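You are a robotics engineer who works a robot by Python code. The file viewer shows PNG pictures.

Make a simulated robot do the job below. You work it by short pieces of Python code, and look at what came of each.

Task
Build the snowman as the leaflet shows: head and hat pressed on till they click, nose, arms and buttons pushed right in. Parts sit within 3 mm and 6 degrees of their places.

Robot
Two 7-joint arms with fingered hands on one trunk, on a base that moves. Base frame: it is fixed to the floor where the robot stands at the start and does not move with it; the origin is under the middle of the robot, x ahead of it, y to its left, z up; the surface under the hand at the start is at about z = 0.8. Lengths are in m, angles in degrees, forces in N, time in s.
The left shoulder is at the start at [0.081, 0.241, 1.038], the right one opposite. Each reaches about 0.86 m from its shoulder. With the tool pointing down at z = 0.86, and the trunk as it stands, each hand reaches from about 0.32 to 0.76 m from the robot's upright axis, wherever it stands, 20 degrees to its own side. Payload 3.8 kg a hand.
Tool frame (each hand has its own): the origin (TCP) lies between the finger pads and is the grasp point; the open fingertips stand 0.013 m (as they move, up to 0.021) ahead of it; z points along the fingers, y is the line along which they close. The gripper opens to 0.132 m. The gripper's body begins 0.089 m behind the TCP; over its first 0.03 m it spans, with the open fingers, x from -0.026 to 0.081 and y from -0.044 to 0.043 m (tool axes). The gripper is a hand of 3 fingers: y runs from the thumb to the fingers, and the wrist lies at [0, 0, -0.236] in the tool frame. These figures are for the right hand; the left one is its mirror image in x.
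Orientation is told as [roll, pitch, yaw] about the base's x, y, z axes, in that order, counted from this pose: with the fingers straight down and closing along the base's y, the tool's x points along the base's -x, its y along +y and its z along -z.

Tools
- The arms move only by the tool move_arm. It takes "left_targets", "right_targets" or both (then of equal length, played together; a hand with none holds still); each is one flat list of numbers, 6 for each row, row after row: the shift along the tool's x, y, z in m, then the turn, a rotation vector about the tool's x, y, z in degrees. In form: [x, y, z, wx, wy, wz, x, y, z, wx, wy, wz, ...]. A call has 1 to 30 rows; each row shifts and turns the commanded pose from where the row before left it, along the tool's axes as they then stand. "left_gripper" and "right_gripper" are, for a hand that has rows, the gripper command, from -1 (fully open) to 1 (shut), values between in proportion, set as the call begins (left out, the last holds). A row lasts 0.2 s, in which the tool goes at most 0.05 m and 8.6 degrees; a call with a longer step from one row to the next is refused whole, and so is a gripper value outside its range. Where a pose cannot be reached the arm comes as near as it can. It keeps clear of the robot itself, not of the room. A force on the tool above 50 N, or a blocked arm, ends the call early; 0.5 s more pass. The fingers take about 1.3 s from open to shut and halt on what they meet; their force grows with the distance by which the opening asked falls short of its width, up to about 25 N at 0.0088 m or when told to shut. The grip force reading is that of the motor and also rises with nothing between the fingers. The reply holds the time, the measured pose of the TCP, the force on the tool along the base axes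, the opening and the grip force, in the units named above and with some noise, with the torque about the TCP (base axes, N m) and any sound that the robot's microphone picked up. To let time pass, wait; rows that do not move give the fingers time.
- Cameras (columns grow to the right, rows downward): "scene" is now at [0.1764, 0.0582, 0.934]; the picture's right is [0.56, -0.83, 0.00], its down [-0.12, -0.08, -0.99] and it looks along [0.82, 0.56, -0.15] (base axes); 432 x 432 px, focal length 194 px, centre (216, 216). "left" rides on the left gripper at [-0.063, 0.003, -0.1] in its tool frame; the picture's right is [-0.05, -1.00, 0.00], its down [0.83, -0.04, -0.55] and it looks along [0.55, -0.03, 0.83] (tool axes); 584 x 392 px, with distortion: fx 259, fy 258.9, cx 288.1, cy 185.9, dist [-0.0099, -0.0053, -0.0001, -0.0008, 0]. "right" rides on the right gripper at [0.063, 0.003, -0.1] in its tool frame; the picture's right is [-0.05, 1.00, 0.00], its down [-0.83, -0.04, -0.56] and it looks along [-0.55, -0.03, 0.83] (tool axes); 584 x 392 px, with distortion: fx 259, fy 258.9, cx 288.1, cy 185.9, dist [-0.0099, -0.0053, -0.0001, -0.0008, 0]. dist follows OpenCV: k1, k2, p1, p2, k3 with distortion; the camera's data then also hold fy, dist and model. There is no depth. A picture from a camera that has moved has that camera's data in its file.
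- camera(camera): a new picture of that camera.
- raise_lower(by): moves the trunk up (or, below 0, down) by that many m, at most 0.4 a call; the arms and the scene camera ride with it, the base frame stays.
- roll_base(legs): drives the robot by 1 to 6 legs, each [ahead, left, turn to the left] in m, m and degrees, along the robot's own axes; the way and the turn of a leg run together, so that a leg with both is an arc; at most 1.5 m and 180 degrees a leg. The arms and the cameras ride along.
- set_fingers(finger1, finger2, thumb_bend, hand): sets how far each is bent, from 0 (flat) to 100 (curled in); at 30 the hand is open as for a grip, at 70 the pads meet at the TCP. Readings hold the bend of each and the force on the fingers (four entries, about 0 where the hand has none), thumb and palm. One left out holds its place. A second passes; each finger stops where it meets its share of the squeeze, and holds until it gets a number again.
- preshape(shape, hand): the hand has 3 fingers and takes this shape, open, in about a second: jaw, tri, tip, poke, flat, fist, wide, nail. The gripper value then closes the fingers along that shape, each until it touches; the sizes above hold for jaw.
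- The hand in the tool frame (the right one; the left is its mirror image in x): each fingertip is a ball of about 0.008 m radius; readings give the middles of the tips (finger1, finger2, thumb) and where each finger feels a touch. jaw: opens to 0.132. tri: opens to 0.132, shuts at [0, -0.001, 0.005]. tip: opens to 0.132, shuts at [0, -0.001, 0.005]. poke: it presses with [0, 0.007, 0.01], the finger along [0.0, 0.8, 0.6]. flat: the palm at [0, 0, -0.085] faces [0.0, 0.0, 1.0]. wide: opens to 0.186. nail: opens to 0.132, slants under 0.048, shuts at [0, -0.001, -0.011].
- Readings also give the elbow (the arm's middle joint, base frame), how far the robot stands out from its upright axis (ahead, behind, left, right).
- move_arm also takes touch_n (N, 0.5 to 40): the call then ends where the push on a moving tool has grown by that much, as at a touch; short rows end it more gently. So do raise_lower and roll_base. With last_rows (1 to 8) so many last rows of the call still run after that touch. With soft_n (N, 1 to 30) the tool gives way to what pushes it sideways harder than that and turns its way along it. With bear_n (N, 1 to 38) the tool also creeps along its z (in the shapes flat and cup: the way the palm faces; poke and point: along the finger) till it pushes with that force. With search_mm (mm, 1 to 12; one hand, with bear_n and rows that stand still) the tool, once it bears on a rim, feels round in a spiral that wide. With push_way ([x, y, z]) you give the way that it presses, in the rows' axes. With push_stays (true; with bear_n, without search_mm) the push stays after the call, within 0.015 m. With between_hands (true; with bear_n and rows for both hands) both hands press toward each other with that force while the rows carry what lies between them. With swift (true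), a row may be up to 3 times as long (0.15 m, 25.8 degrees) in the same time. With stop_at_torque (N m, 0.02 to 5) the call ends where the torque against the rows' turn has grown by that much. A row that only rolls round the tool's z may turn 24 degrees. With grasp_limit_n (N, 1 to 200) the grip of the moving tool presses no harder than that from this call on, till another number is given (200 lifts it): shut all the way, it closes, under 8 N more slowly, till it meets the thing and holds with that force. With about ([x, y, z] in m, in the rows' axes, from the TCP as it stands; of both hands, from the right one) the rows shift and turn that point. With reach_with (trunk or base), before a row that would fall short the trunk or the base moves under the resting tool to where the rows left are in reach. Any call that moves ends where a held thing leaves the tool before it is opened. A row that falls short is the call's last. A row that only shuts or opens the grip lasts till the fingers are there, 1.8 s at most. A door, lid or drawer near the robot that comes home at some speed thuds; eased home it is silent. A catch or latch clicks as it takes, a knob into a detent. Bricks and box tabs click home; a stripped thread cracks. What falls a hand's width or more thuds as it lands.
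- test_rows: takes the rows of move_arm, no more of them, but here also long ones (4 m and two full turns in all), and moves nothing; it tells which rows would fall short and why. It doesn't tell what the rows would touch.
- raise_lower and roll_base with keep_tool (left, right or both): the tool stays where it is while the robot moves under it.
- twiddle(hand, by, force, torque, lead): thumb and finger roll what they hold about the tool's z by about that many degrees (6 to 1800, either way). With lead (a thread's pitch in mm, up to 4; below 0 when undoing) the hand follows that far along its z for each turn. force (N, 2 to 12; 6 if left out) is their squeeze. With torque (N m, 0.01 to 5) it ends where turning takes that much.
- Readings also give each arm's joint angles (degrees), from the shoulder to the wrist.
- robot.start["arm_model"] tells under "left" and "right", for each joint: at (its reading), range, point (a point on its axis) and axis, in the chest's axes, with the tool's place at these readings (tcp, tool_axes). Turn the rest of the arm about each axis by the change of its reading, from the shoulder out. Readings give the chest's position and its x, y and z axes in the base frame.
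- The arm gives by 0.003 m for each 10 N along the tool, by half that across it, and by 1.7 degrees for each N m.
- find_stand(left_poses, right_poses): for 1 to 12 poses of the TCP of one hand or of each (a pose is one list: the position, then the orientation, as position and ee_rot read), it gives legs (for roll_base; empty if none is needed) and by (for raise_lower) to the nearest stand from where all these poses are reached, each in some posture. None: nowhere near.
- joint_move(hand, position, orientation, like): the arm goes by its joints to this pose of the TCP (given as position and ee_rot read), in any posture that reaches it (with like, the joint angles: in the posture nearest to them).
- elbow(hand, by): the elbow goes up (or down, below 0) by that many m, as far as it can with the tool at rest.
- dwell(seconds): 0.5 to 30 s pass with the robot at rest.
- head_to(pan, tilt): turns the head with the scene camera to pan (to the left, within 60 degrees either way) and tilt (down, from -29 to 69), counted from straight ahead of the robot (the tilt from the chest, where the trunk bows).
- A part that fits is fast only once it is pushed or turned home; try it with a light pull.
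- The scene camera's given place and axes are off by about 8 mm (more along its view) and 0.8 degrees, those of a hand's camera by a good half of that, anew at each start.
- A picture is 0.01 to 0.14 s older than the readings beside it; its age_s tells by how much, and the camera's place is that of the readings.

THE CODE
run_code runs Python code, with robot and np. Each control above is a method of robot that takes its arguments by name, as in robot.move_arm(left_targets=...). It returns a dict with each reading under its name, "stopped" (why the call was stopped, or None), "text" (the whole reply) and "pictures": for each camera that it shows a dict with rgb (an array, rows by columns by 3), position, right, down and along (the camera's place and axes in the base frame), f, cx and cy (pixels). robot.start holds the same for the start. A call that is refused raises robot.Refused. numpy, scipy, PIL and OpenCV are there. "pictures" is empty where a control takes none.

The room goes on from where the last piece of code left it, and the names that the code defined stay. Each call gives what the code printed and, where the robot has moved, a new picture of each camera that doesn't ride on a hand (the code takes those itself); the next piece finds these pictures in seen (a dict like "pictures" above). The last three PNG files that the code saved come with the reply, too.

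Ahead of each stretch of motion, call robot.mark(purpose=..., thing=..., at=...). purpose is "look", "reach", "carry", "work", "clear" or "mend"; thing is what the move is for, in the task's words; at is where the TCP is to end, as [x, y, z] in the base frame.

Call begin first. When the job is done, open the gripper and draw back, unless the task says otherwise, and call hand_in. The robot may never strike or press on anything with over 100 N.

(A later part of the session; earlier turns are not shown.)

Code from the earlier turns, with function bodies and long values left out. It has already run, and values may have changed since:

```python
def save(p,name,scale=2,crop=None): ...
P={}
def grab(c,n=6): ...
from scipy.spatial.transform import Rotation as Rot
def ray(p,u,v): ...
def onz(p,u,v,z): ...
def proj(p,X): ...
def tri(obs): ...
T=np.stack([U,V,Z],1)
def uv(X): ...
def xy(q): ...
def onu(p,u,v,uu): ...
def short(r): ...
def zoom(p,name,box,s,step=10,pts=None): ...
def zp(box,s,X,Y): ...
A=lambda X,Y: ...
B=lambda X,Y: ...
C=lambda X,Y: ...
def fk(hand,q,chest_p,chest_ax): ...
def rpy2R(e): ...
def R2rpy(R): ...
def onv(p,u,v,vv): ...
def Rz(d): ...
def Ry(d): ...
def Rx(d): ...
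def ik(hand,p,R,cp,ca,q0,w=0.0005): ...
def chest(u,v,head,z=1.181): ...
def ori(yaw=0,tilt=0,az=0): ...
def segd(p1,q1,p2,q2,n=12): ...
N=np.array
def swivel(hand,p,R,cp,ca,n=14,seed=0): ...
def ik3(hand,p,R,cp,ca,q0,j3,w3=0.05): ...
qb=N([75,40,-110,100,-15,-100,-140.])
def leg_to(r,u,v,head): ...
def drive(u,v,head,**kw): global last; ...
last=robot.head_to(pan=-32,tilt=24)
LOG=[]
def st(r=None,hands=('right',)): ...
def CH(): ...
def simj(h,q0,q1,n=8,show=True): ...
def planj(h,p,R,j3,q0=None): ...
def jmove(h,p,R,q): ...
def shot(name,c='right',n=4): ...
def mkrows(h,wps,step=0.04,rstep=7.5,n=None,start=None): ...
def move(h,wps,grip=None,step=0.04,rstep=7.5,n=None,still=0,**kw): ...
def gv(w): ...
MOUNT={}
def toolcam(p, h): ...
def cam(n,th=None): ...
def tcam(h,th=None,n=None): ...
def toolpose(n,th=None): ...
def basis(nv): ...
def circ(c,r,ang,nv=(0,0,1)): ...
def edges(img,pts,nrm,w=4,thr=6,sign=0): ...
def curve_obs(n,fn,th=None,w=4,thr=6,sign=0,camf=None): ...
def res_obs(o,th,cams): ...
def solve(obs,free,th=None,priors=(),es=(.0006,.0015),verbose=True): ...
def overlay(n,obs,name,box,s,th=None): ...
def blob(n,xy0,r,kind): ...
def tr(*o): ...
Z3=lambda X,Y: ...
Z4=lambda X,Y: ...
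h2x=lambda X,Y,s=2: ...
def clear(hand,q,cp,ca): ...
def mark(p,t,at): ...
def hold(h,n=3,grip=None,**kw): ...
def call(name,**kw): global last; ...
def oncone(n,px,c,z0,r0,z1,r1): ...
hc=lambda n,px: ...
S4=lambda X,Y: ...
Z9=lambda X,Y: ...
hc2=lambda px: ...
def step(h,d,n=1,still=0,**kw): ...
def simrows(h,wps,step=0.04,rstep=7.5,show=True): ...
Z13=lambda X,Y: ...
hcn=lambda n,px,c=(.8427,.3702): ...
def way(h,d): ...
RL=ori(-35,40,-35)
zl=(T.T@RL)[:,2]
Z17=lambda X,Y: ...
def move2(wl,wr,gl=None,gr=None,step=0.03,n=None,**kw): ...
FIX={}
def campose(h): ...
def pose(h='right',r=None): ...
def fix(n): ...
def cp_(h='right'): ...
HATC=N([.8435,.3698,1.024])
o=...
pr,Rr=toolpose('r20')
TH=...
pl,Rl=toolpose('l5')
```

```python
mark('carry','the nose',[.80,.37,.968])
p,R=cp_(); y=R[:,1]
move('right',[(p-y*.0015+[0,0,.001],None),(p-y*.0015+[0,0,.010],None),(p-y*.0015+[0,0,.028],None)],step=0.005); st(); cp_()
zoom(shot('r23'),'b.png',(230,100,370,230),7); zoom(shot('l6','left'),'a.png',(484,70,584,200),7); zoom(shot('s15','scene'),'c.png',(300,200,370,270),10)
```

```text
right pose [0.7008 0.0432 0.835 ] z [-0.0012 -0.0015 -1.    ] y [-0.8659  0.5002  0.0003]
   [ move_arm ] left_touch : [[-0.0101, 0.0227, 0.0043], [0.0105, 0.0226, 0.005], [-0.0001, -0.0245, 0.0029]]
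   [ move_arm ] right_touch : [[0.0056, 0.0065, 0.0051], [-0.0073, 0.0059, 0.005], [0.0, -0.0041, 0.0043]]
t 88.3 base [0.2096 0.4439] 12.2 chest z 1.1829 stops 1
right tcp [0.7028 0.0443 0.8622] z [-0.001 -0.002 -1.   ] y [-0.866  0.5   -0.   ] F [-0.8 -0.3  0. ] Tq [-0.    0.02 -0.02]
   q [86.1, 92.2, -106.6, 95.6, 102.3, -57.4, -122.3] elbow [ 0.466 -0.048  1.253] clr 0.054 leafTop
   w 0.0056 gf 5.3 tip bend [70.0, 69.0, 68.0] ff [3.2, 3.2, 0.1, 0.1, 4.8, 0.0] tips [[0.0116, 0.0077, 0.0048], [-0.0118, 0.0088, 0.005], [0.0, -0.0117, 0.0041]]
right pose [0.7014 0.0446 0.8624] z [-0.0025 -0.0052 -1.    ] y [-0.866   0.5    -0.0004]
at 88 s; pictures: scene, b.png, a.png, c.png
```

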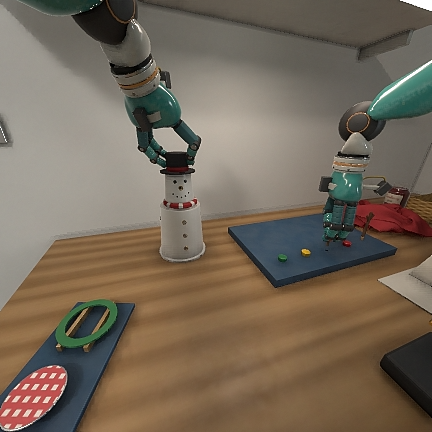

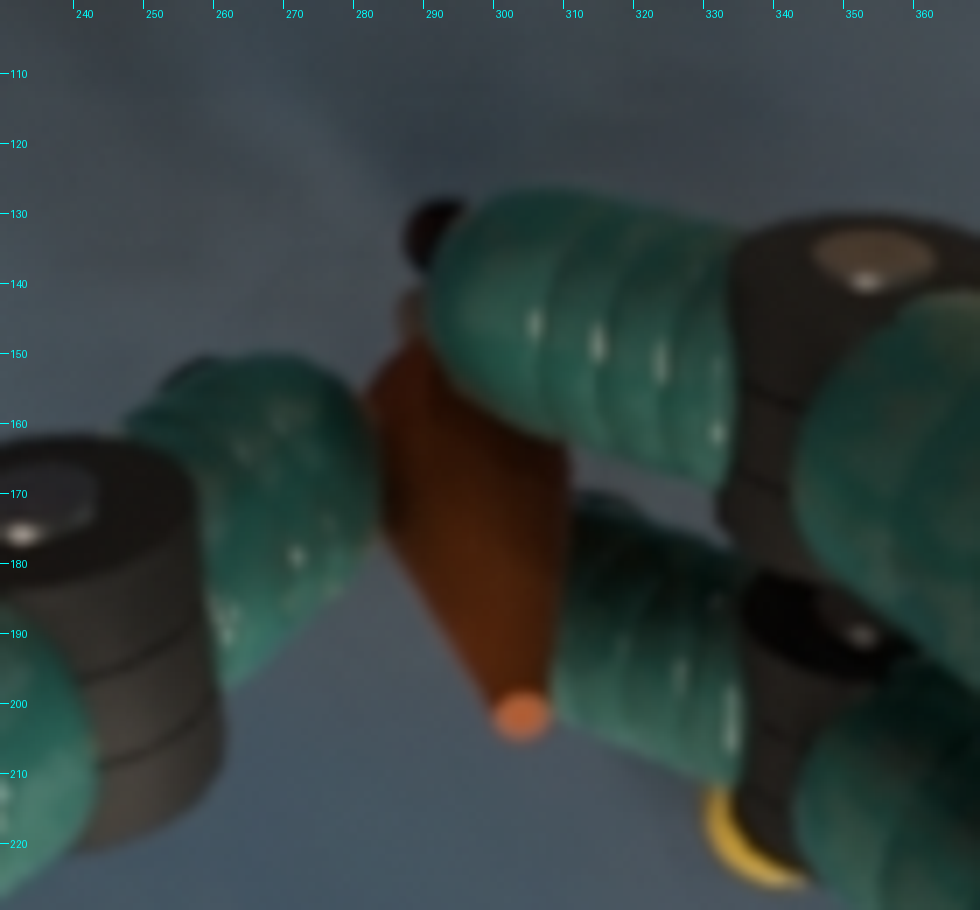

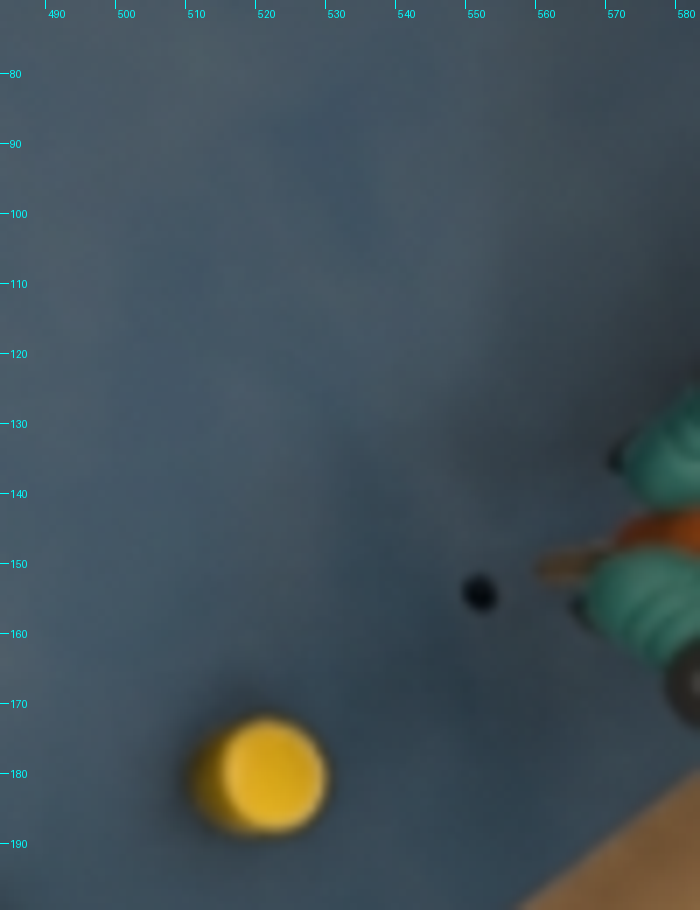

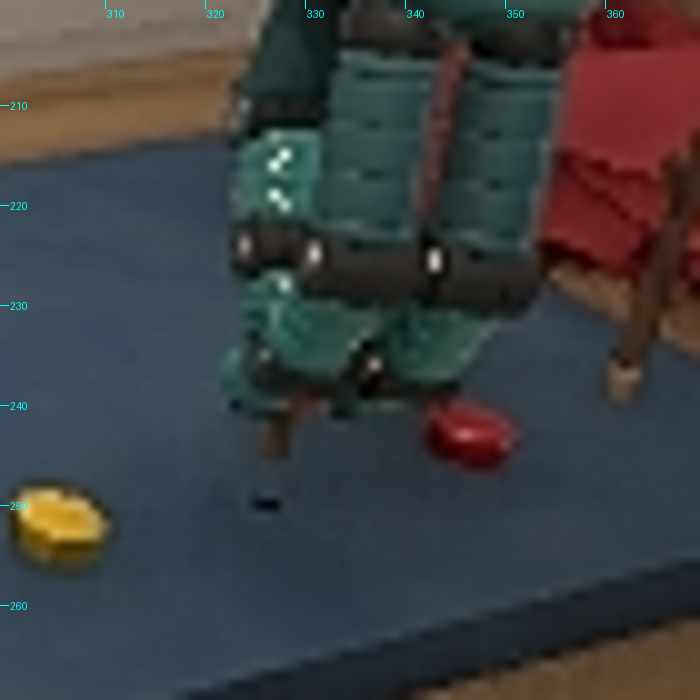

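```python
c=tcam('right')
def tz(px,z): return onz(c,px[0],px[1],z)
print('tip',tz((303.9,201.8),-.0214),'before grip',tz((291.7,203.7),-.0214))
print('widest',tz((281.3,165),.007),tz((311.2,167),.007),'pin left',tz((286.3,145),.025),'pin top',tz((290,140.5),.0265))
ptl=tr(('l6',zp((484,70),7,545,569)),('s15',zp((300,200),10,274,452))); print('pin end',ptl, pose()[1].T@(xy(ptl[0])-pose()[0]))
RI=ori(180,88); 
wps=[([.705,.10,.91],ori(68,10,0)),([.72,.24,.965],ori(120,50,0)),([.745,.371,.972],RI)]
print(simrows('right',wps))
q=planj('right',[.745,.371,.972],RI,-110,q0=qb); simj('right',last['right_joint angles'],q)
```

```text
tip [-0.0012  0.005  -0.0214] before grip [-0.0019  0.0002 -0.0214]
widest [ 0.0001 -0.0044  0.007 ] [-0.0017  0.01    0.007 ] pin left [ 0.0022 -0.002   0.025 ] pin top [0.0041 0.0001 0.0265]
pin end (array([0.702 , 0.0423, 0.8316]), [0.0006, 0.0006]) [ 0.0015 -0.0017  0.0309]
   [0.705 0.103 0.912] [  92.   97. -104.  112.   88.  -56. -112.] 0.0 0.0 0.081 leafTop
   [0.709 0.143 0.932] [  94.   95. -102.  122.   72.  -59. -104.] 0.0 0.0 0.101 leafTop
   [0.712 0.175 0.947] [  95.   93. -102.  130.   58.  -62. -100.] 0.0 0.0 0.114 leafTop
   [0.715 0.204 0.958] [  94.   90. -102.  136.   43.  -66.  -99.] 0.0 0.0 0.118 leafTop
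   [0.719 0.232 0.964] [  92.   86. -103.  140.   28.  -70.  -99.] 0.0 0.0 0.113 leafTop
   [0.723 0.261 0.967] [  91.   77. -106.  140.   18.  -82. -102.] 0.0 0.0 0.111 leafTop
   [0.728 0.29  0.969] [  92.   66. -109.  138.   12.  -95. -108.] 0.0 0.0 0.108 gun
   [0.733 0.318 0.971] [  93.   56. -114.  134.    7. -104. -114.] 0.0 0.0 0.101 gun
   [0.739 0.345 0.972] [  94.   47. -120.  129.    2. -110. -121.] 0.0 0.0 0.097 gun
   [0.745 0.371 0.972] [  96.   39. -126.  123.   -2. -114. -128.] 0.0 0.0 0.096 gun
(0.07, 'leafTop')
q [  82.1   46.2 -110.   123.5  -15.1 -111.3 -145.5] err 0.0 0.0
   0.0 [0.702 0.044 0.863] z [-0. -0. -1.] elbow [ 0.46 -0.05  1.26] 0.054 leafTop
   0.12 [0.694 0.044 0.844] z [-0.03 -0.22 -0.97] elbow [ 0.49 -0.03  1.24] 0.05 leafTop
   0.25 [0.704 0.049 0.838] z [ 0.06 -0.42 -0.91] elbow [ 0.51 -0.01  1.23] 0.054 leafTop
   0.38 [0.726 0.067 0.842] z [ 0.23 -0.55 -0.8 ] elbow [0.53 0.01 1.22] 0.062 leafTop
   0.5 [0.754 0.103 0.854] z [ 0.44 -0.58 -0.68] elbow [0.55 0.03 1.21] 0.07 leafTop
   0.62 [0.776 0.159 0.873] z [ 0.66 -0.52 -0.54] elbow [0.57 0.06 1.19] 0.078 leafTop
   0.75 [0.785 0.228 0.9  ] z [ 0.84 -0.38 -0.38] elbow [0.58 0.08 1.18] 0.081 leafTop
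   0.88 [0.775 0.302 0.933] z [ 0.96 -0.19 -0.21] elbow [0.59 0.11 1.16] 0.084 gun
   1.0 [0.745 0.371 0.972] z [ 1.    0.   -0.03] elbow [0.6  0.14 1.15] 0.079 gun
at 88 s; pictures: none, as the robot has not moved
```

```python
def aim(d_tool,d_world,up=(0,0,1)):
    """tool orientation (base frame) that maps d_tool to d_world (table frame), tool x toward up"""
    def fr_(a,b):
        a=N(a,float)/np.linalg.norm(a); b=N(b,float)-a*(a@N(b,float)); b/=np.linalg.norm(b); return np.stack([a,b,np.cross(a,b)],1)
    return T@fr_(d_world,up)@fr_(d_tool,[1,0,0]).T
def dirv(az,el): az,el=np.radians([az,el]); return N([np.cos(el)*np.cos(az),np.cos(el)*np.sin(az),np.sin(el)])
dn=N([0.01,-0.075,1]); pin=N([0.0003,.001,.029])
RI=aim(dn,dirv(-1.5,-2)); NH=N([.8128,.371,.9685])
pre=NH-dirv(-1.5,-2)*.022-(T.T@RI)@pin; print(pre,(T.T@RI))
wps=[([.705,.10,.91],ori(68,10,0)),([.725,.24,.965],ori(120,50,0)),(pre,RI)]
print(simrows('right',wps))
rows=mkrows('right',wps); print(len(rows),robot.test_rows(right_targets=[float(x) for x in rows.ravel()])['text'])
for j3 in(-90,-100,-110): q=planj('right',pre,RI,j3,q0=qb); print(clear('right',q,*CH()),uv(fk('right',q,*CH())[2]).round(2)[[3,5]])
```

```text
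[0.7621 0.3755 0.9703] [[ 0.0448 -0.1008  0.9939]
 [-0.0012 -0.9949 -0.1008]
 [ 0.999   0.0034 -0.0447]]
   [0.705 0.103 0.912] [  92.   97. -104.  112.   88.  -56. -112.] 0.0 0.0 0.081 leafTop
   [0.71  0.142 0.932] [  94.   95. -102.  122.   73.  -59. -105.] 0.0 0.0 0.101 leafTop
   [0.713 0.174 0.947] [  95.   93. -102.  130.   58.  -62. -101.] 0.0 0.0 0.114 leafTop
   [0.718 0.202 0.958] [  94.   90. -102.  135.   44.  -65.  -99.] 0.0 0.0 0.118 leafTop
   [0.723 0.23  0.964] [  92.   86. -103.  139.   29.  -69. -100.] 0.0 0.0 0.113 leafTop
   [0.73  0.26  0.966] [  92.   77. -105.  139.   20.  -81. -103.] 0.0 0.0 0.112 leafTop
   [0.737 0.289 0.968] [  93.   65. -108.  136.   16.  -94. -107.] 0.0 0.0 0.118 gun
   [0.744 0.319 0.969] [  94.   54. -113.  131.   12. -104. -114.] 0.0 0.0 0.117 gun
   [0.753 0.347 0.97 ] [  95.   44. -118.  124.    9. -110. -120.] 0.0 0.0 0.119 gun
   [0.762 0.375 0.97 ] [  97.   36. -123.  117.    6. -113. -128.] 0.0 0.0 0.123 gun
(0.069, 'leafTop')
20 every row is in reach
right fingertips at the last pose, as now bent (base frame): [[0.554, 0.647, 0.984], [0.553, 0.645, 0.96], [0.546, 0.666, 0.972]]
q [  67.6   44.8  -90.   118.   -21.6 -108.9 -161.4] err 0.0 0.0
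(np.float64(0.063), 'leafTop') [[0.57 0.12 1.08]
 [0.53 0.4  0.98]]
q [  76.4   44.  -100.   117.9  -14.3 -111.7 -152.3] err 0.0 0.0
(np.float64(0.089), 'gun') [[0.59 0.14 1.12]
 [0.53 0.4  0.98]]
q [  85.2   41.8 -110.   117.8   -6.1 -113.3 -142.4] err 0.0 0.0
(np.float64(0.106), 'gun') [[0.6  0.17 1.15]
 [0.53 0.4  0.98]]
at 88 s; pictures: scene
```

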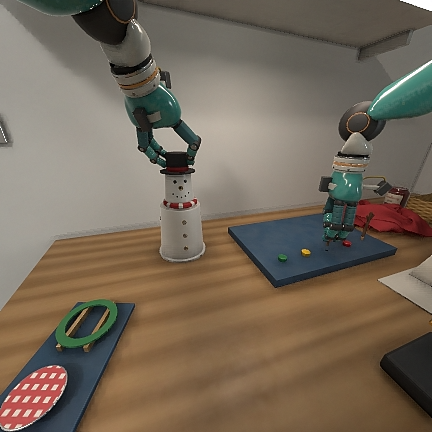

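```python
move('right',wps); st(hands=('right','left')); cp_()
save(shot('r24'),'a.png',2); save(shot('l7','left'),'b.png',2); shot('s16','scene');
```

```text
[ move_arm ] left_touch : [[-0.0101, 0.0224, 0.0043], [0.0105, 0.023, 0.0057], [-0.0005, -0.024, 0.0029]]
   [ move_arm ] right_touch : [[0.0058, 0.0057, 0.0046], [-0.0073, 0.0059, 0.005], [0.0003, -0.0038, 0.0042]]
t 92.8 base [0.2096 0.4439] 12.2 chest z 1.1814 stops 1
right tcp [0.7643 0.3735 0.9737] z [ 0.993 -0.106 -0.043] y [-0.106 -0.994  0.003] F [-0.   0.9 -0.5] Tq [-0.01  0.01  0.02]
   q [99.0, 35.9, -124.7, 118.3, 8.3, -113.5, -126.0] elbow [0.612 0.218 1.209] clr 0.126 gun
   w 0.0055 gf 5.9 tip bend [70.0, 69.0, 68.0] ff [3.5, 4.1, 0.0, 0.0, 4.4, 0.0] tips [[0.0116, 0.0077, 0.0048], [-0.0118, 0.0088, 0.005], [0.0, -0.0107, 0.0046]]
left tcp [0.8426 0.3713 1.026 ] z [ 0.526 -0.367 -0.767] y [0.572 0.82  0.   ] F [ 0.2 -0.1 -0.7] Tq [0.04 0.02 0.  ]
   q [106.4, 13.6, -83.8, 56.6, -92.7, 46.5, -67.0] elbow [0.509 0.669 1.232] clr 0.103 shelf
   w 0.0418 gf 22.4 jaw bend [58.0, 58.0, 57.0] ff [10.0, 10.4, 0.0, 0.0, 20.0, 0.0] tips [[-0.0117, 0.0281, 0.0047], [0.0121, 0.0283, 0.0054], [-0.0001, -0.0299, 0.0036]]
right pose [0.7627 0.3732 0.9731] z [ 0.9933 -0.107  -0.0439] y [-0.107  -0.9943  0.0033]
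at 93 s; pictures: scene, a.png, b.png
```

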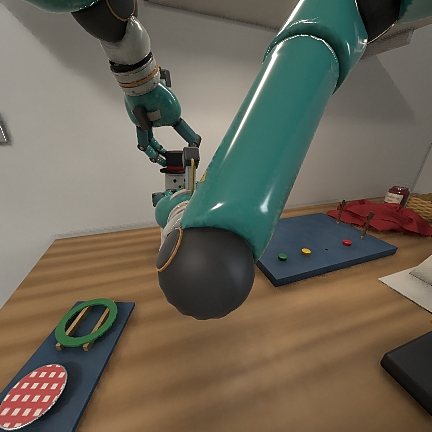

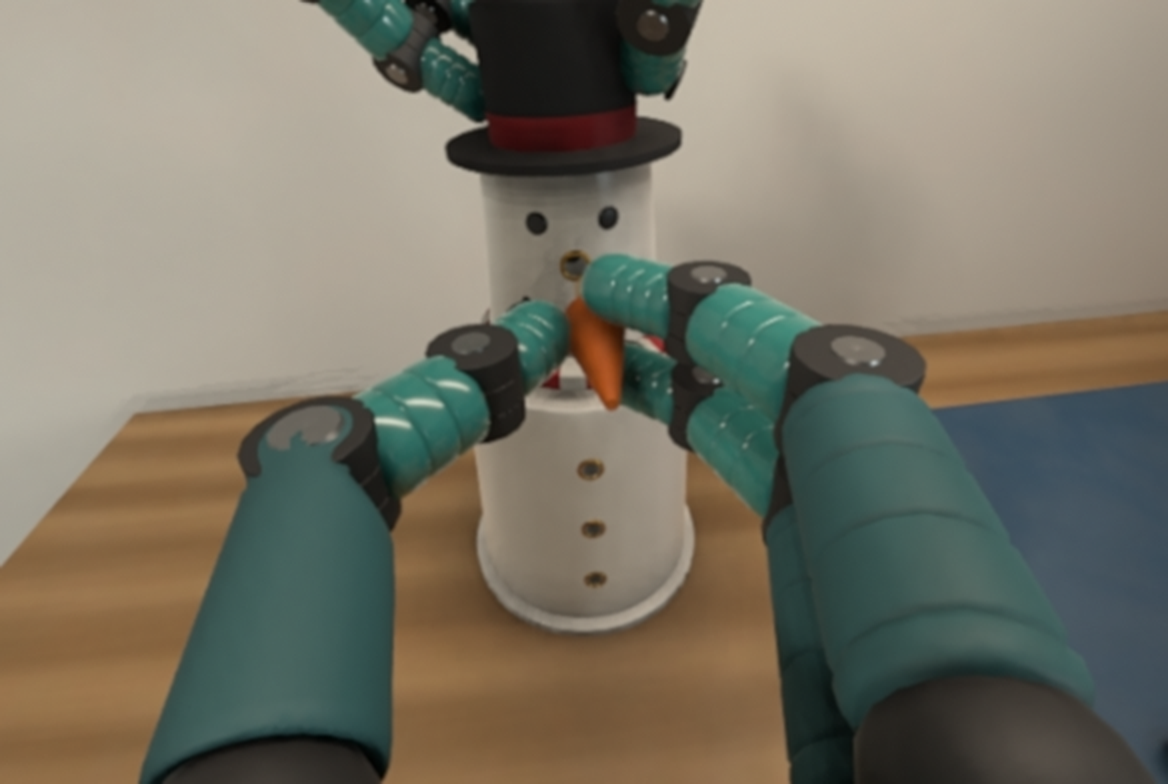

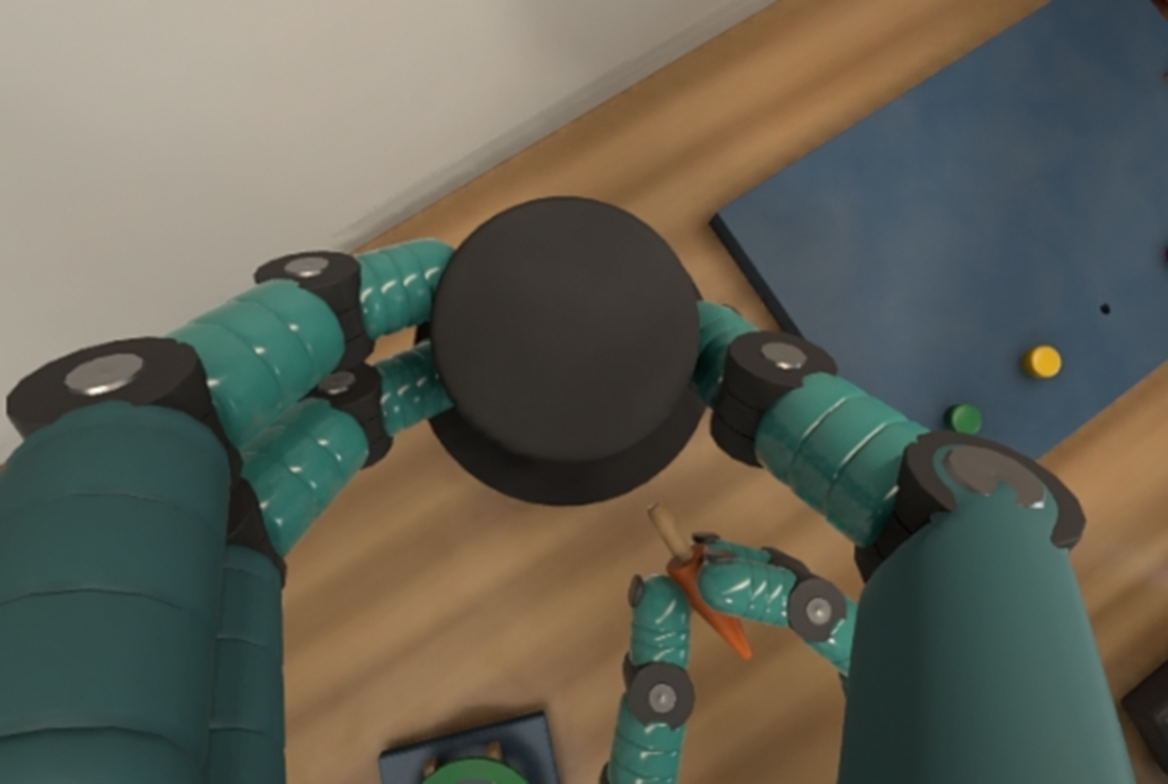

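```python
mark('work','the hat, to steady the snowman',HATC)
hold('left',5,bear_n=18,push_way=way('left',[0,0,-1]),push_stays=True); st(hands=('left','right')); cp_()
shot('r25'); shot('l8','left')
zoom(P['r25'],'a.png',(215,45,365,325),5); zoom(P['l8'],'b.png',(300,235,420,345),9)
```

```text
[ move_arm ] left_mean force : [-0.64, -0.19, 12.45]
   [ move_arm ] left_still pressing with : 18
   [ move_arm ] left_touch : [[-0.0102, 0.023, 0.0026], [0.0101, 0.0227, 0.0047], [0.0001, -0.0232, 0.0031]]
   [ move_arm ] right_mean force : [-0.03, 0.06, -0.06]
   [ move_arm ] right_touch : [[0.0062, 0.0061, 0.005], [-0.0071, 0.0055, 0.0048], [-0.0005, -0.0042, 0.0035]]
t 94.0 base [0.2096 0.4439] 12.2 chest z 1.1804 stops 1
left tcp [0.8421 0.3714 1.0237] z [ 0.542 -0.372 -0.754] y [0.571 0.821 0.005] F [-2.3 -0.1 18.5] Tq [ 0.02 -0.01  0.  ]
   q [105.9, 13.8, -84.3, 57.4, -94.2, 44.9, -65.8] elbow [0.51  0.675 1.23 ] clr 0.11 shelf
   w 0.0422 gf 21.8 jaw bend [58.0, 58.0, 57.0] ff [10.9, 11.8, 0.0, 0.0, 22.6, 0.0] tips [[-0.0117, 0.0281, 0.0047], [0.0121, 0.0283, 0.0054], [-0.0005, -0.0295, 0.0024]]
right tcp [0.7614 0.3744 0.9724] z [ 0.993 -0.106 -0.049] y [-0.106 -0.994  0.002] F [ 0.1 -0.   0.1] Tq [-0.01  0.    0.01]
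   q [98.7, 35.9, -124.7, 118.2, 8.3, -113.2, -125.9] elbow [0.609 0.219 1.207] clr 0.125 gun
   w 0.0055 gf 6.5 tip bend [70.0, 69.0, 68.0] ff [3.4, 4.3, 0.0, 0.0, 4.3, 0.0] tips [[0.0116, 0.0077, 0.0048], [-0.0118, 0.0088, 0.005], [0.0, -0.0107, 0.0046]]
right pose [0.7602 0.3737 0.9718] z [ 0.9933 -0.1054 -0.048 ] y [-0.1055 -0.9944  0.0018]
at 94 s; pictures: scene, a.png, b.png
```

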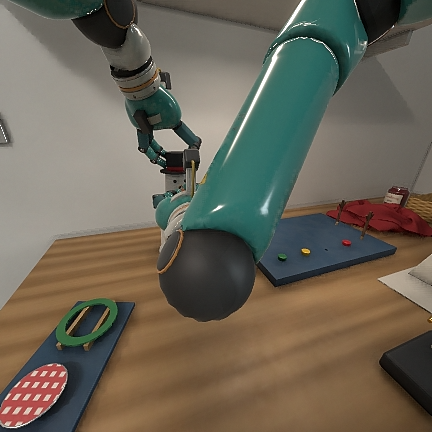

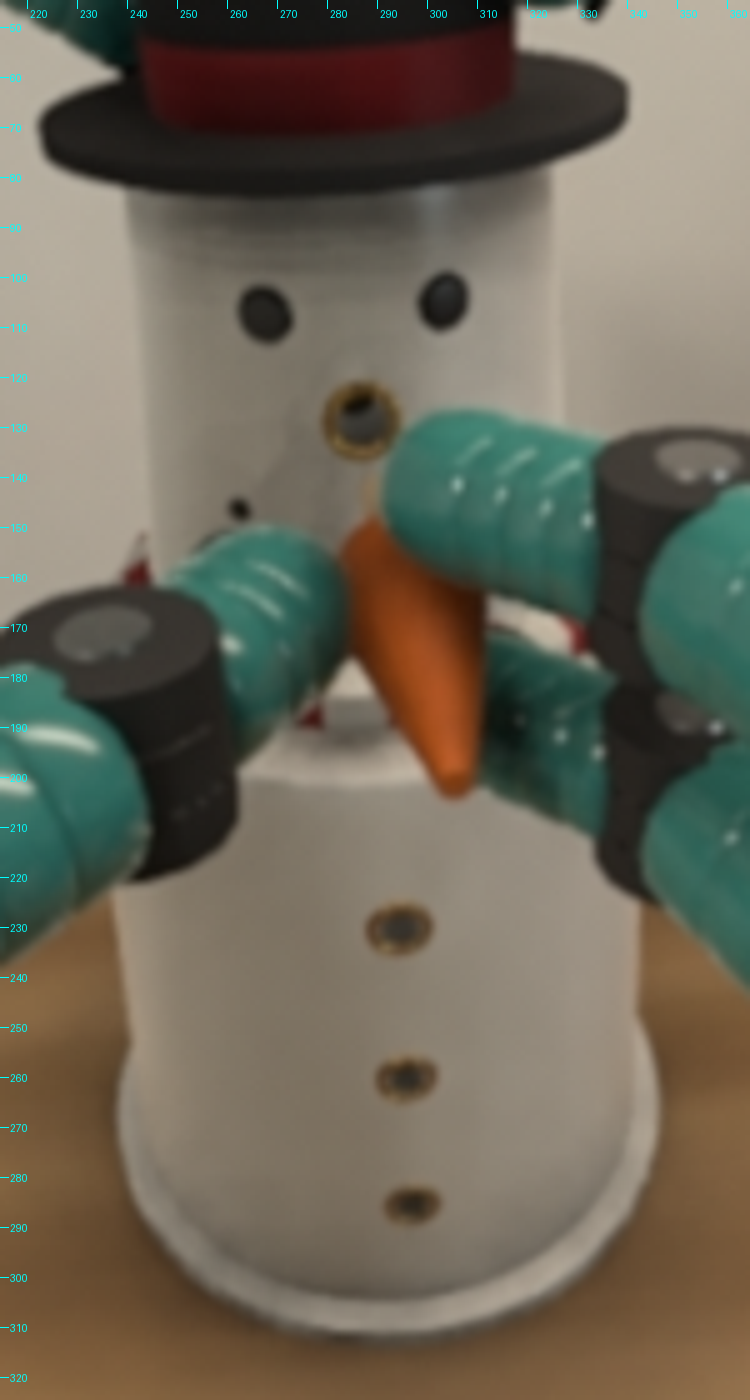

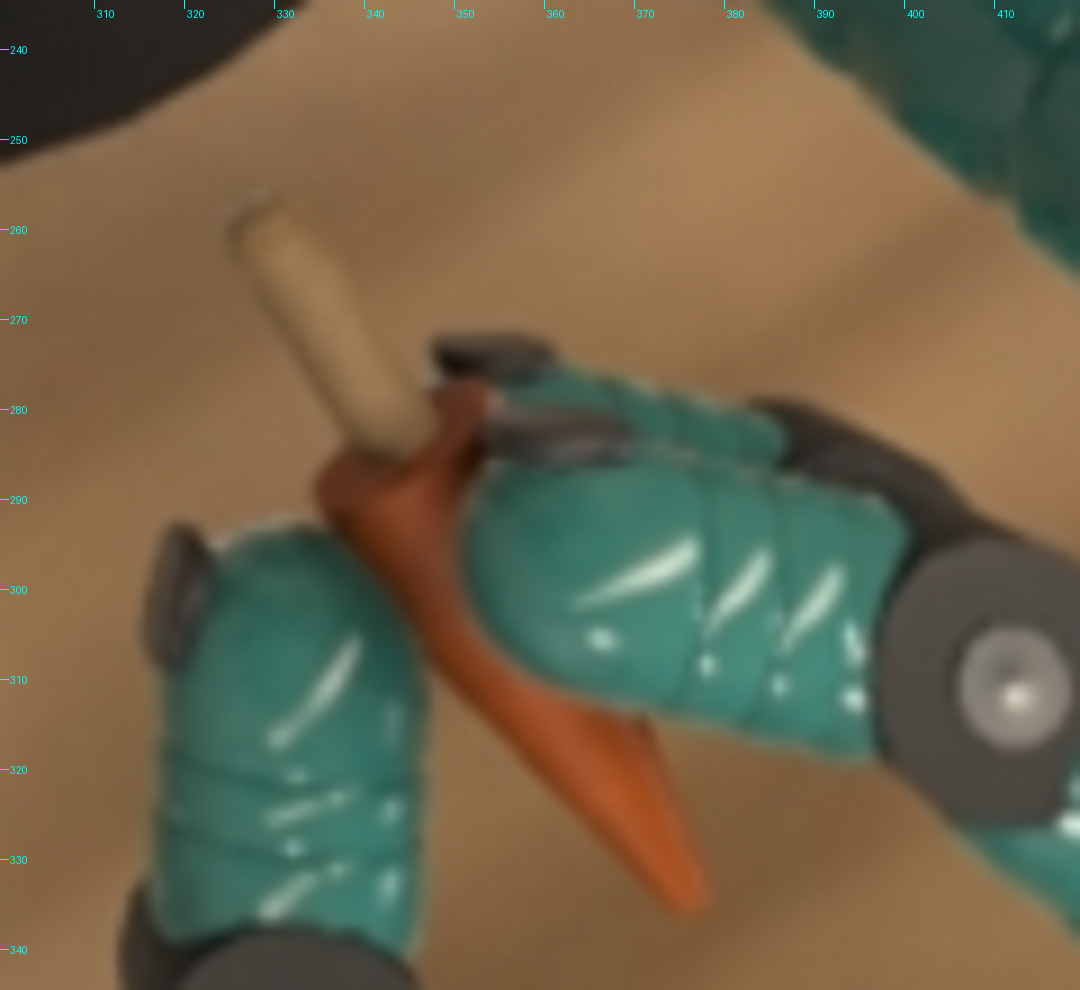

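```python
Z25=lambda X,Y: zp((215,45),5,X,Y); L8=lambda X,Y: zp((300,235),9,X,Y)
TH['e_r25']=np.zeros(6); TH['e_l8']=np.zeros(6); TH['sm']=N([.8428,.3702,0.]); TH['phi']=np.radians(178.8); TH['rim_r']=.0585
HOLE={'h1':(.0517,.8343),'h2':(.0499,.8665),'h3':(.0477,.8981),'nose':(.0301,.968)}
def hole(t,k):
    r,z=HOLE[k]; return t['sm']+N([r*np.cos(t['phi']),r*np.sin(t['phi']),z])
o=[dict(n='r25',px=N(p),fn=lambda t,k=k:hole(t,k),s=.4) for k,p in [('nose',Z25(361,421)),('h3',Z25(399,929)),('h2',Z25(406,1080)),('h1',Z25(412,1205))]]
def sil(t,c,e,zs,rf,side):
    out=[]
    for z in zs+e*.001:
        r=rf(z); d=c['position'][:2]-t['sm'][:2]; a=np.arctan2(d[1],d[0])+side*np.arccos(r/np.linalg.norm(d))
        out.append(t['sm']+[r*np.cos(a),r*np.sin(a),z])
    return N(out)
rh=lambda z:.0324+(.0281-.0324)*(z-.937)/.061; rb=lambda z:.046+(.9246-z)*.0615
for it in range(2):
    g=[curve_obs('r25',lambda t,c,e,s=s:sil(t,c,e,np.arange(.966,.99,.004),rh,s),w=3,thr=3) for s in (1,-1)]+[curve_obs('r25',lambda t,c,e,s=s:sil(t,c,e,np.arange(.83,.87,.006),rb,s),w=3,thr=3) for s in (1,-1)]
    g+=[curve_obs('r25',lambda t,c,e:circ(t['sm']+[0,0,.802],t['rim_r'],np.arange(100,261,8.)+e),w=3,sign=-1)]
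    TH=solve(o+g,['sm','phi','rim_r'],verbose=it==1,priors=[lambda t:t['sm'][2]/.0015])
print('facing',np.degrees(TH['phi']),'nose hole',hole(TH,'nose'), 'resid',[(proj(cam('r25'),x['fn'](TH))[0]-x['px']).round(2) for x in o])
overlay('r25',o+g,'a.png',(215,45,365,325),4)
pt,Rt=toolpose('r25')
tip=tr(('r25',Z25(454,784)),('l8',L8(694,905))); print('tip',tip,Rt.T@(tip[0]-pt))
cl=cam('l8')
for nm,p in [('pin end',L8(258,212)),('base',L8(398,440)),('tip',L8(696,907))]:
    X=onz(cl,*p,tip[0][2]-(0.002 if nm!='tip' else 0)); print(nm,X,Rt.T@(X-pt))
print('f1',Rt.T@(onz(cl,*L8(590,580),pt[2]+.012)-pt),'thumb',Rt.T@(onz(cl,*L8(292,650),pt[2])-pt))
```

```text
sm [0.8408 0.3686 0.0004] +- [0.0004 0.0001 0.0006]
phi 3.1191 +- [0.0045]
rim_r 0.0522 +- [0.0003]
rms 1.14
facing 178.71167913921252 nose hole [0.8107 0.3693 0.9684] resid [array([0.71, 2.58]), array([-0.29, -0.27]), array([-0.11, -0.62]), array([-0.01, -0.35])]
tip (array([0.7386, 0.3702, 0.9707]), [0.0005, 0.0005]) [-0.0018  0.0051 -0.0203]
pin end [0.7909 0.3699 0.9687] [-0.0013 -0.0001  0.0318]
base [0.7732 0.3703 0.9687] [-0.0021  0.0014  0.0141]
tip [0.7385 0.3707 0.9707] [-0.0018  0.0047 -0.0205]
f1 [0.0123 0.0065 0.0055] thumb [ 0.0003 -0.0114  0.0064]
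at 94 s; pictures: a.png
```

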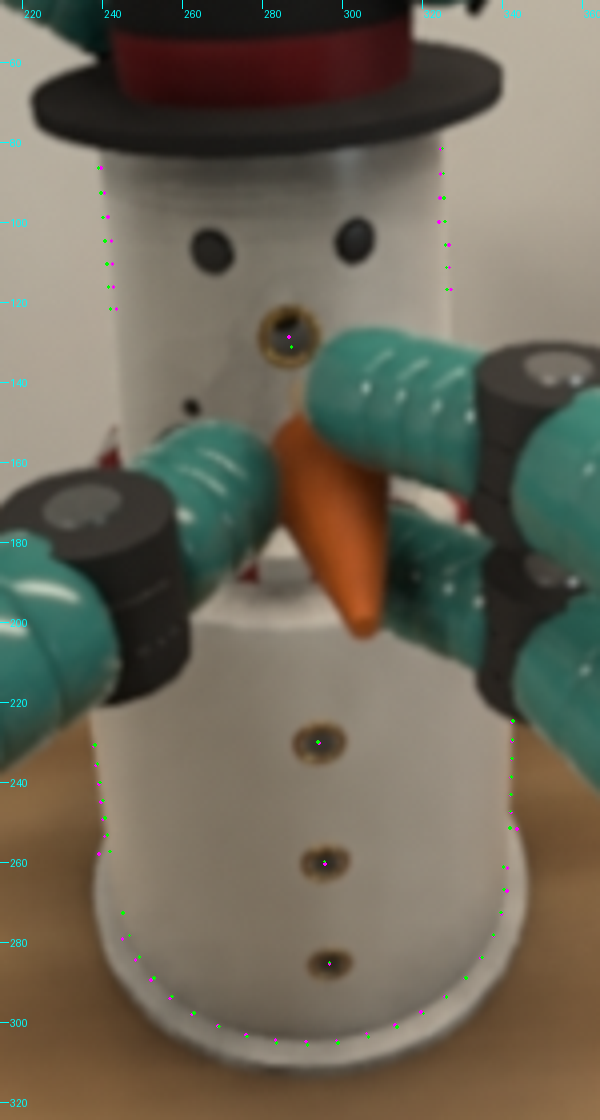

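```python
HOLE['nose']=(.0301,.9697)
c25=cam('r25'); o_,d_=ray(c25,*Z25(361,421)); NH=o_+d_*(.8108-o_[0])/d_[0]; print('hole',NH)
pin=N([-.0013,-.0001,.0318]); D=dirv(-1.2,-2.2); fix('r25')
tgt=NH-D*.003-Rt@pin; print(tgt-pt)
mark('work','the nose',tgt+D*.0207)
move('right',[(tgt,None)],step=0.005); st(); cp_()
shot('r26'); shot('l9','left')
zoom(P['r26'],'a.png',(250,90,340,215),9); zoom(P['l9'],'b.png',(290,215,410,325),9)
```

```text
hole [0.8108 0.3696 0.9702]
[ 0.0169 -0.0002  0.0017]
   [ move_arm ] left_still pressing with : 18
   [ move_arm ] left_touch : [[-0.0097, 0.0225, 0.0029], [0.0112, 0.0227, 0.0054], [-0.0009, -0.0239, 0.0029]]
   [ move_arm ] right_touch : [[0.0064, 0.0054, 0.0037], [-0.0066, 0.0056, 0.0057], [-0.0001, -0.0039, 0.0041]]
t 95.8 base [0.2096 0.4439] 12.2 chest z 1.1803 stops 1
right tcp [0.7804 0.3743 0.974 ] z [ 0.993 -0.11  -0.044] y [-0.11  -0.994  0.001] F [ 0.1 -0.2  0.1] Tq [ 0.02 -0.04  0.  ]
   q [99.3, 36.5, -124.8, 115.6, 8.1, -109.9, -126.4] elbow [0.61  0.216 1.213] clr 0.132 gun
   w 0.0054 gf 5.7 tip bend [70.0, 69.0, 68.0] ff [3.4, 4.3, 0.1, 0.0, 4.3, 0.0] tips [[0.0116, 0.0077, 0.0048], [-0.0118, 0.0088, 0.005], [0.0, -0.0107, 0.0046]]
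right pose [0.7781 0.3743 0.9741] z [ 0.9933 -0.1069 -0.0447] y [-0.1069 -0.9943  0.0015]
at 96 s; pictures: scene, a.png, b.png
```

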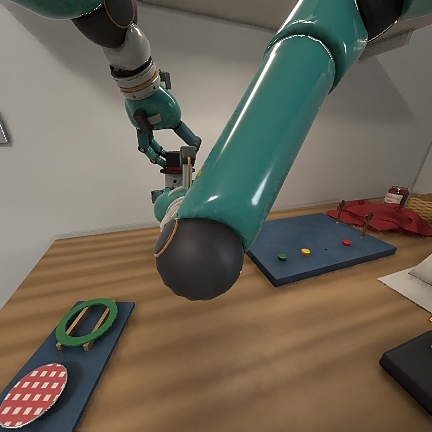

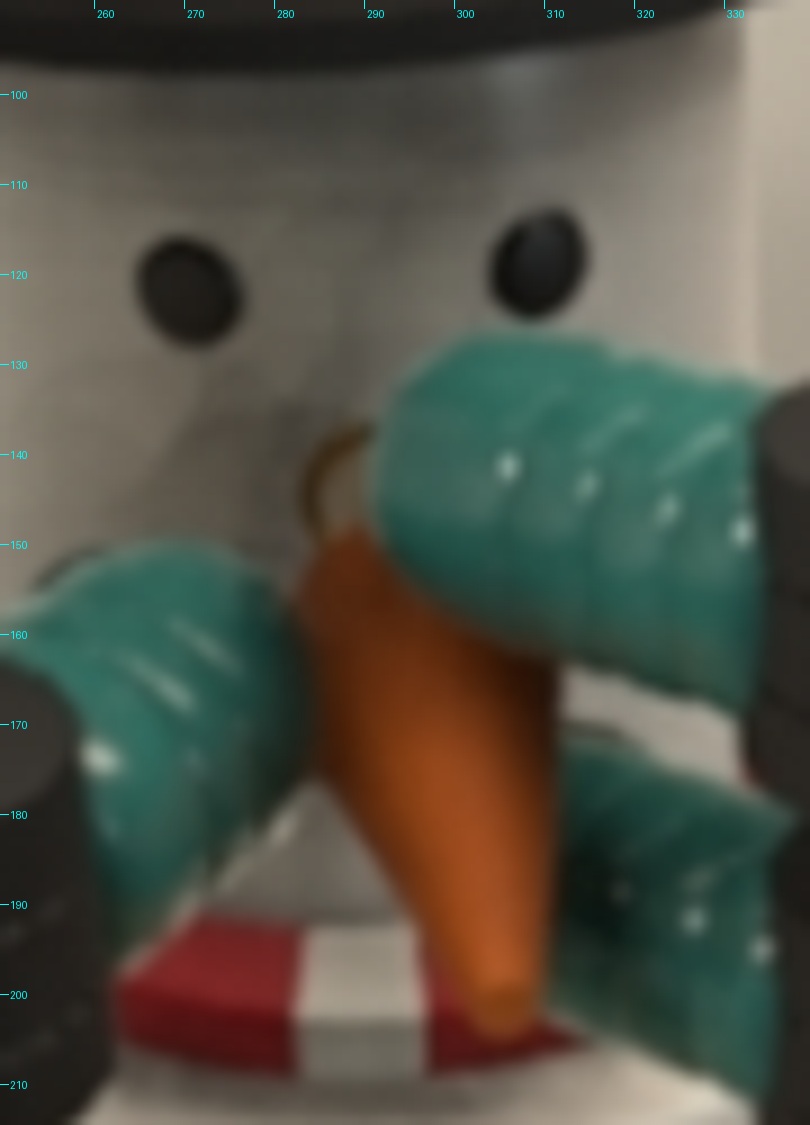

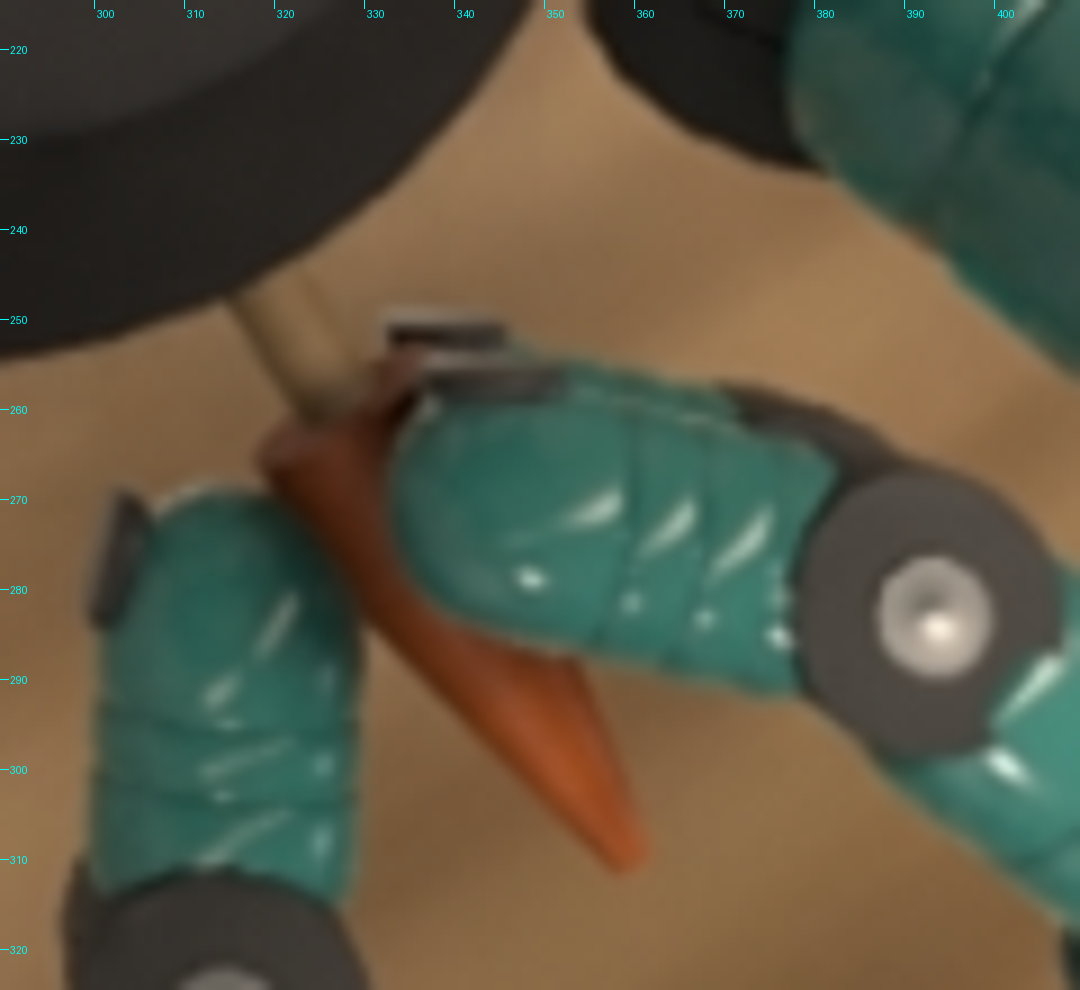

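```python
p,R=cp_(); p1=p+[0,-.0003,-.0009]
move('right',[(p1+D*.002,None),(p1+D*.019,None)],step=0.003,touch_n=3.5); st(hands=('right','left')); cp_()
shot('r27'); zoom(P['r27'],'a.png',(240,90,350,225),8)
```

```text
right pose [0.7781 0.3743 0.9741] z [ 0.9933 -0.1069 -0.0447] y [-0.1069 -0.9943  0.0015]
   [ move_arm ] left_still pressing with : 18
   [ move_arm ] left_touch : [[-0.0103, 0.0228, 0.0035], [0.0104, 0.022, 0.0047], [0.0001, -0.0246, 0.0028]]
   [ move_arm ] right_touch : [[0.0059, 0.0062, 0.0048], [-0.0073, 0.0057, 0.0042], [0.0001, -0.0052, 0.0037]]
t 97.5 base [0.2096 0.4439] 12.2 chest z 1.1803 stops 1
right tcp [0.8002 0.3733 0.9719] z [ 0.993 -0.104 -0.045] y [-0.105 -0.995  0.001] F [-2.3  0.7 -1.5] Tq [0.03 0.03 0.01]
   q [99.4, 37.1, -125.1, 112.1, 7.7, -105.9, -126.8] elbow [0.609 0.211 1.212] clr 0.137 table
   w 0.0061 gf 5.0 tip bend [70.0, 70.0, 68.0] ff [2.7, 5.5, 0.1, 0.1, 4.0, 0.0] tips [[0.0116, 0.0077, 0.0048], [-0.0118, 0.0082, 0.0042], [0.0003, -0.0121, 0.0027]]
left tcp [0.8422 0.3715 1.0237] z [ 0.542 -0.372 -0.754] y [0.572 0.82  0.007] F [-1.7 -0.9 16.7] Tq [0.03 0.04 0.  ]
   q [106.0, 13.9, -84.3, 57.6, -94.3, 44.9, -65.7] elbow [0.511 0.676 1.232] clr 0.109 shelf
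   w 0.0422 gf 21.5 jaw bend [58.0, 58.0, 57.0] ff [10.8, 11.7, 0.0, 0.0, 22.7, 0.0] tips [[-0.0117, 0.0281, 0.0047], [0.0121, 0.0283, 0.0054], [-0.0005, -0.0295, 0.0024]]
right pose [0.7994 0.3727 0.9711] z [ 0.9934 -0.1061 -0.0445] y [-0.1062 -0.9943  0.001 ]
at 98 s; pictures: scene, a.png
```

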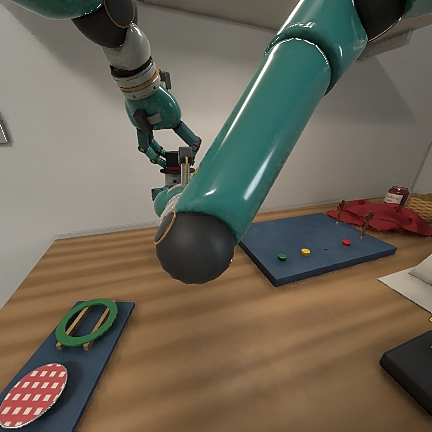

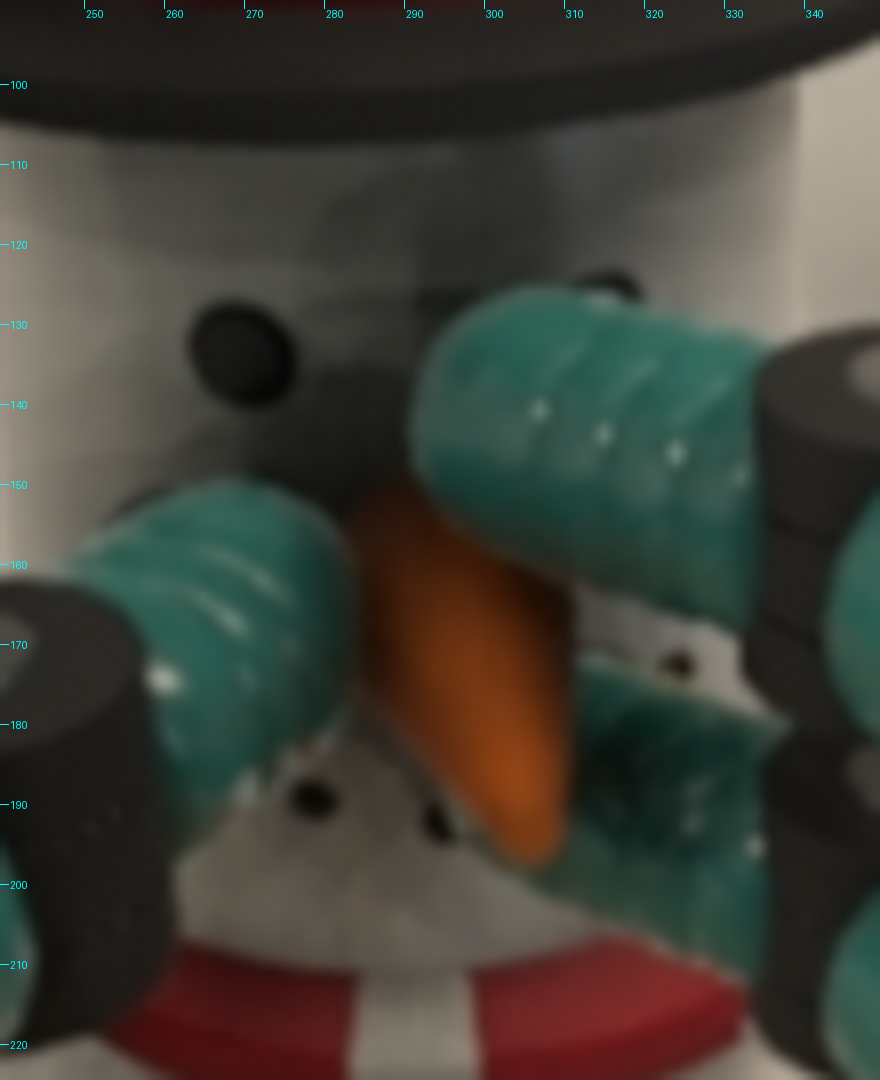

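```python
R=pose()[1]; row=np.r_[R.T@xy([0,0,-.0007]),0,0,0]
call('move_arm',right_targets=[float(x) for x in np.r_[row,np.zeros(24)]],bear_n=8,push_way=way('right',D)); st(hands=('right','left')); cp_()
shot('r28'); zoom(P['r28'],'a.png',(240,90,350,225),8); shot('l10','left'); zoom(P['l10'],'b.png',(280,205,400,315),8)
```

```text
[ move_arm ] left_mean force : [0.5, -0.59, 17.36]
   [ move_arm ] left_still pressing with : 18
   [ move_arm ] left_touch : [[-0.01, 0.0237, 0.004], [0.0108, 0.0233, 0.0044], [0.0, -0.0233, 0.0034]]
   [ move_arm ] right_mean force : [-4.89, -2.97, 0.61]
   [ move_arm ] right_touch : [[0.006, 0.006, 0.0114], [-0.008, 0.0063, 0.0052], [0.0002, -0.0059, 0.0038]]
t 98.7 base [0.2096 0.4439] 12.2 chest z 1.1803 stops 1
right tcp [0.8023 0.3727 0.9714] z [ 0.994 -0.104 -0.044] y [-0.105 -0.995  0.001] F [-8.  -1.7  0.7] Tq [ 0.   -0.02 -0.09]
   q [99.3, 37.0, -125.1, 111.6, 7.7, -105.5, -126.9] elbow [0.611 0.213 1.211] clr 0.136 table
   w 0.0059 gf 6.8 tip bend [70.0, 70.0, 68.0] ff [10.0, 5.9, 0.1, 0.0, 5.3, 0.0] tips [[0.0116, 0.0077, 0.0048], [-0.0118, 0.0082, 0.0042], [0.0005, -0.0114, 0.0039]]
left tcp [0.8423 0.3715 1.0237] z [ 0.543 -0.37  -0.754] y [0.571 0.821 0.008] F [ 2.   0.4 17.6] Tq [-0.   -0.01  0.  ]
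   q [105.9, 13.8, -84.3, 57.4, -94.3, 44.8, -65.8] elbow [0.51  0.673 1.232] clr 0.11 shelf
   w 0.0422 gf 22.4 jaw bend [58.0, 58.0, 57.0] ff [11.7, 11.9, 0.0, 0.1, 22.4, 0.1] tips [[-0.0117, 0.0281, 0.0047], [0.0121, 0.0283, 0.0054], [-0.0005, -0.0295, 0.0024]]
right pose [0.8008 0.3724 0.9704] z [ 0.9932 -0.1072 -0.0447] y [-0.1072 -0.9942  0.0028]
at 99 s; pictures: scene, a.png, b.png
```

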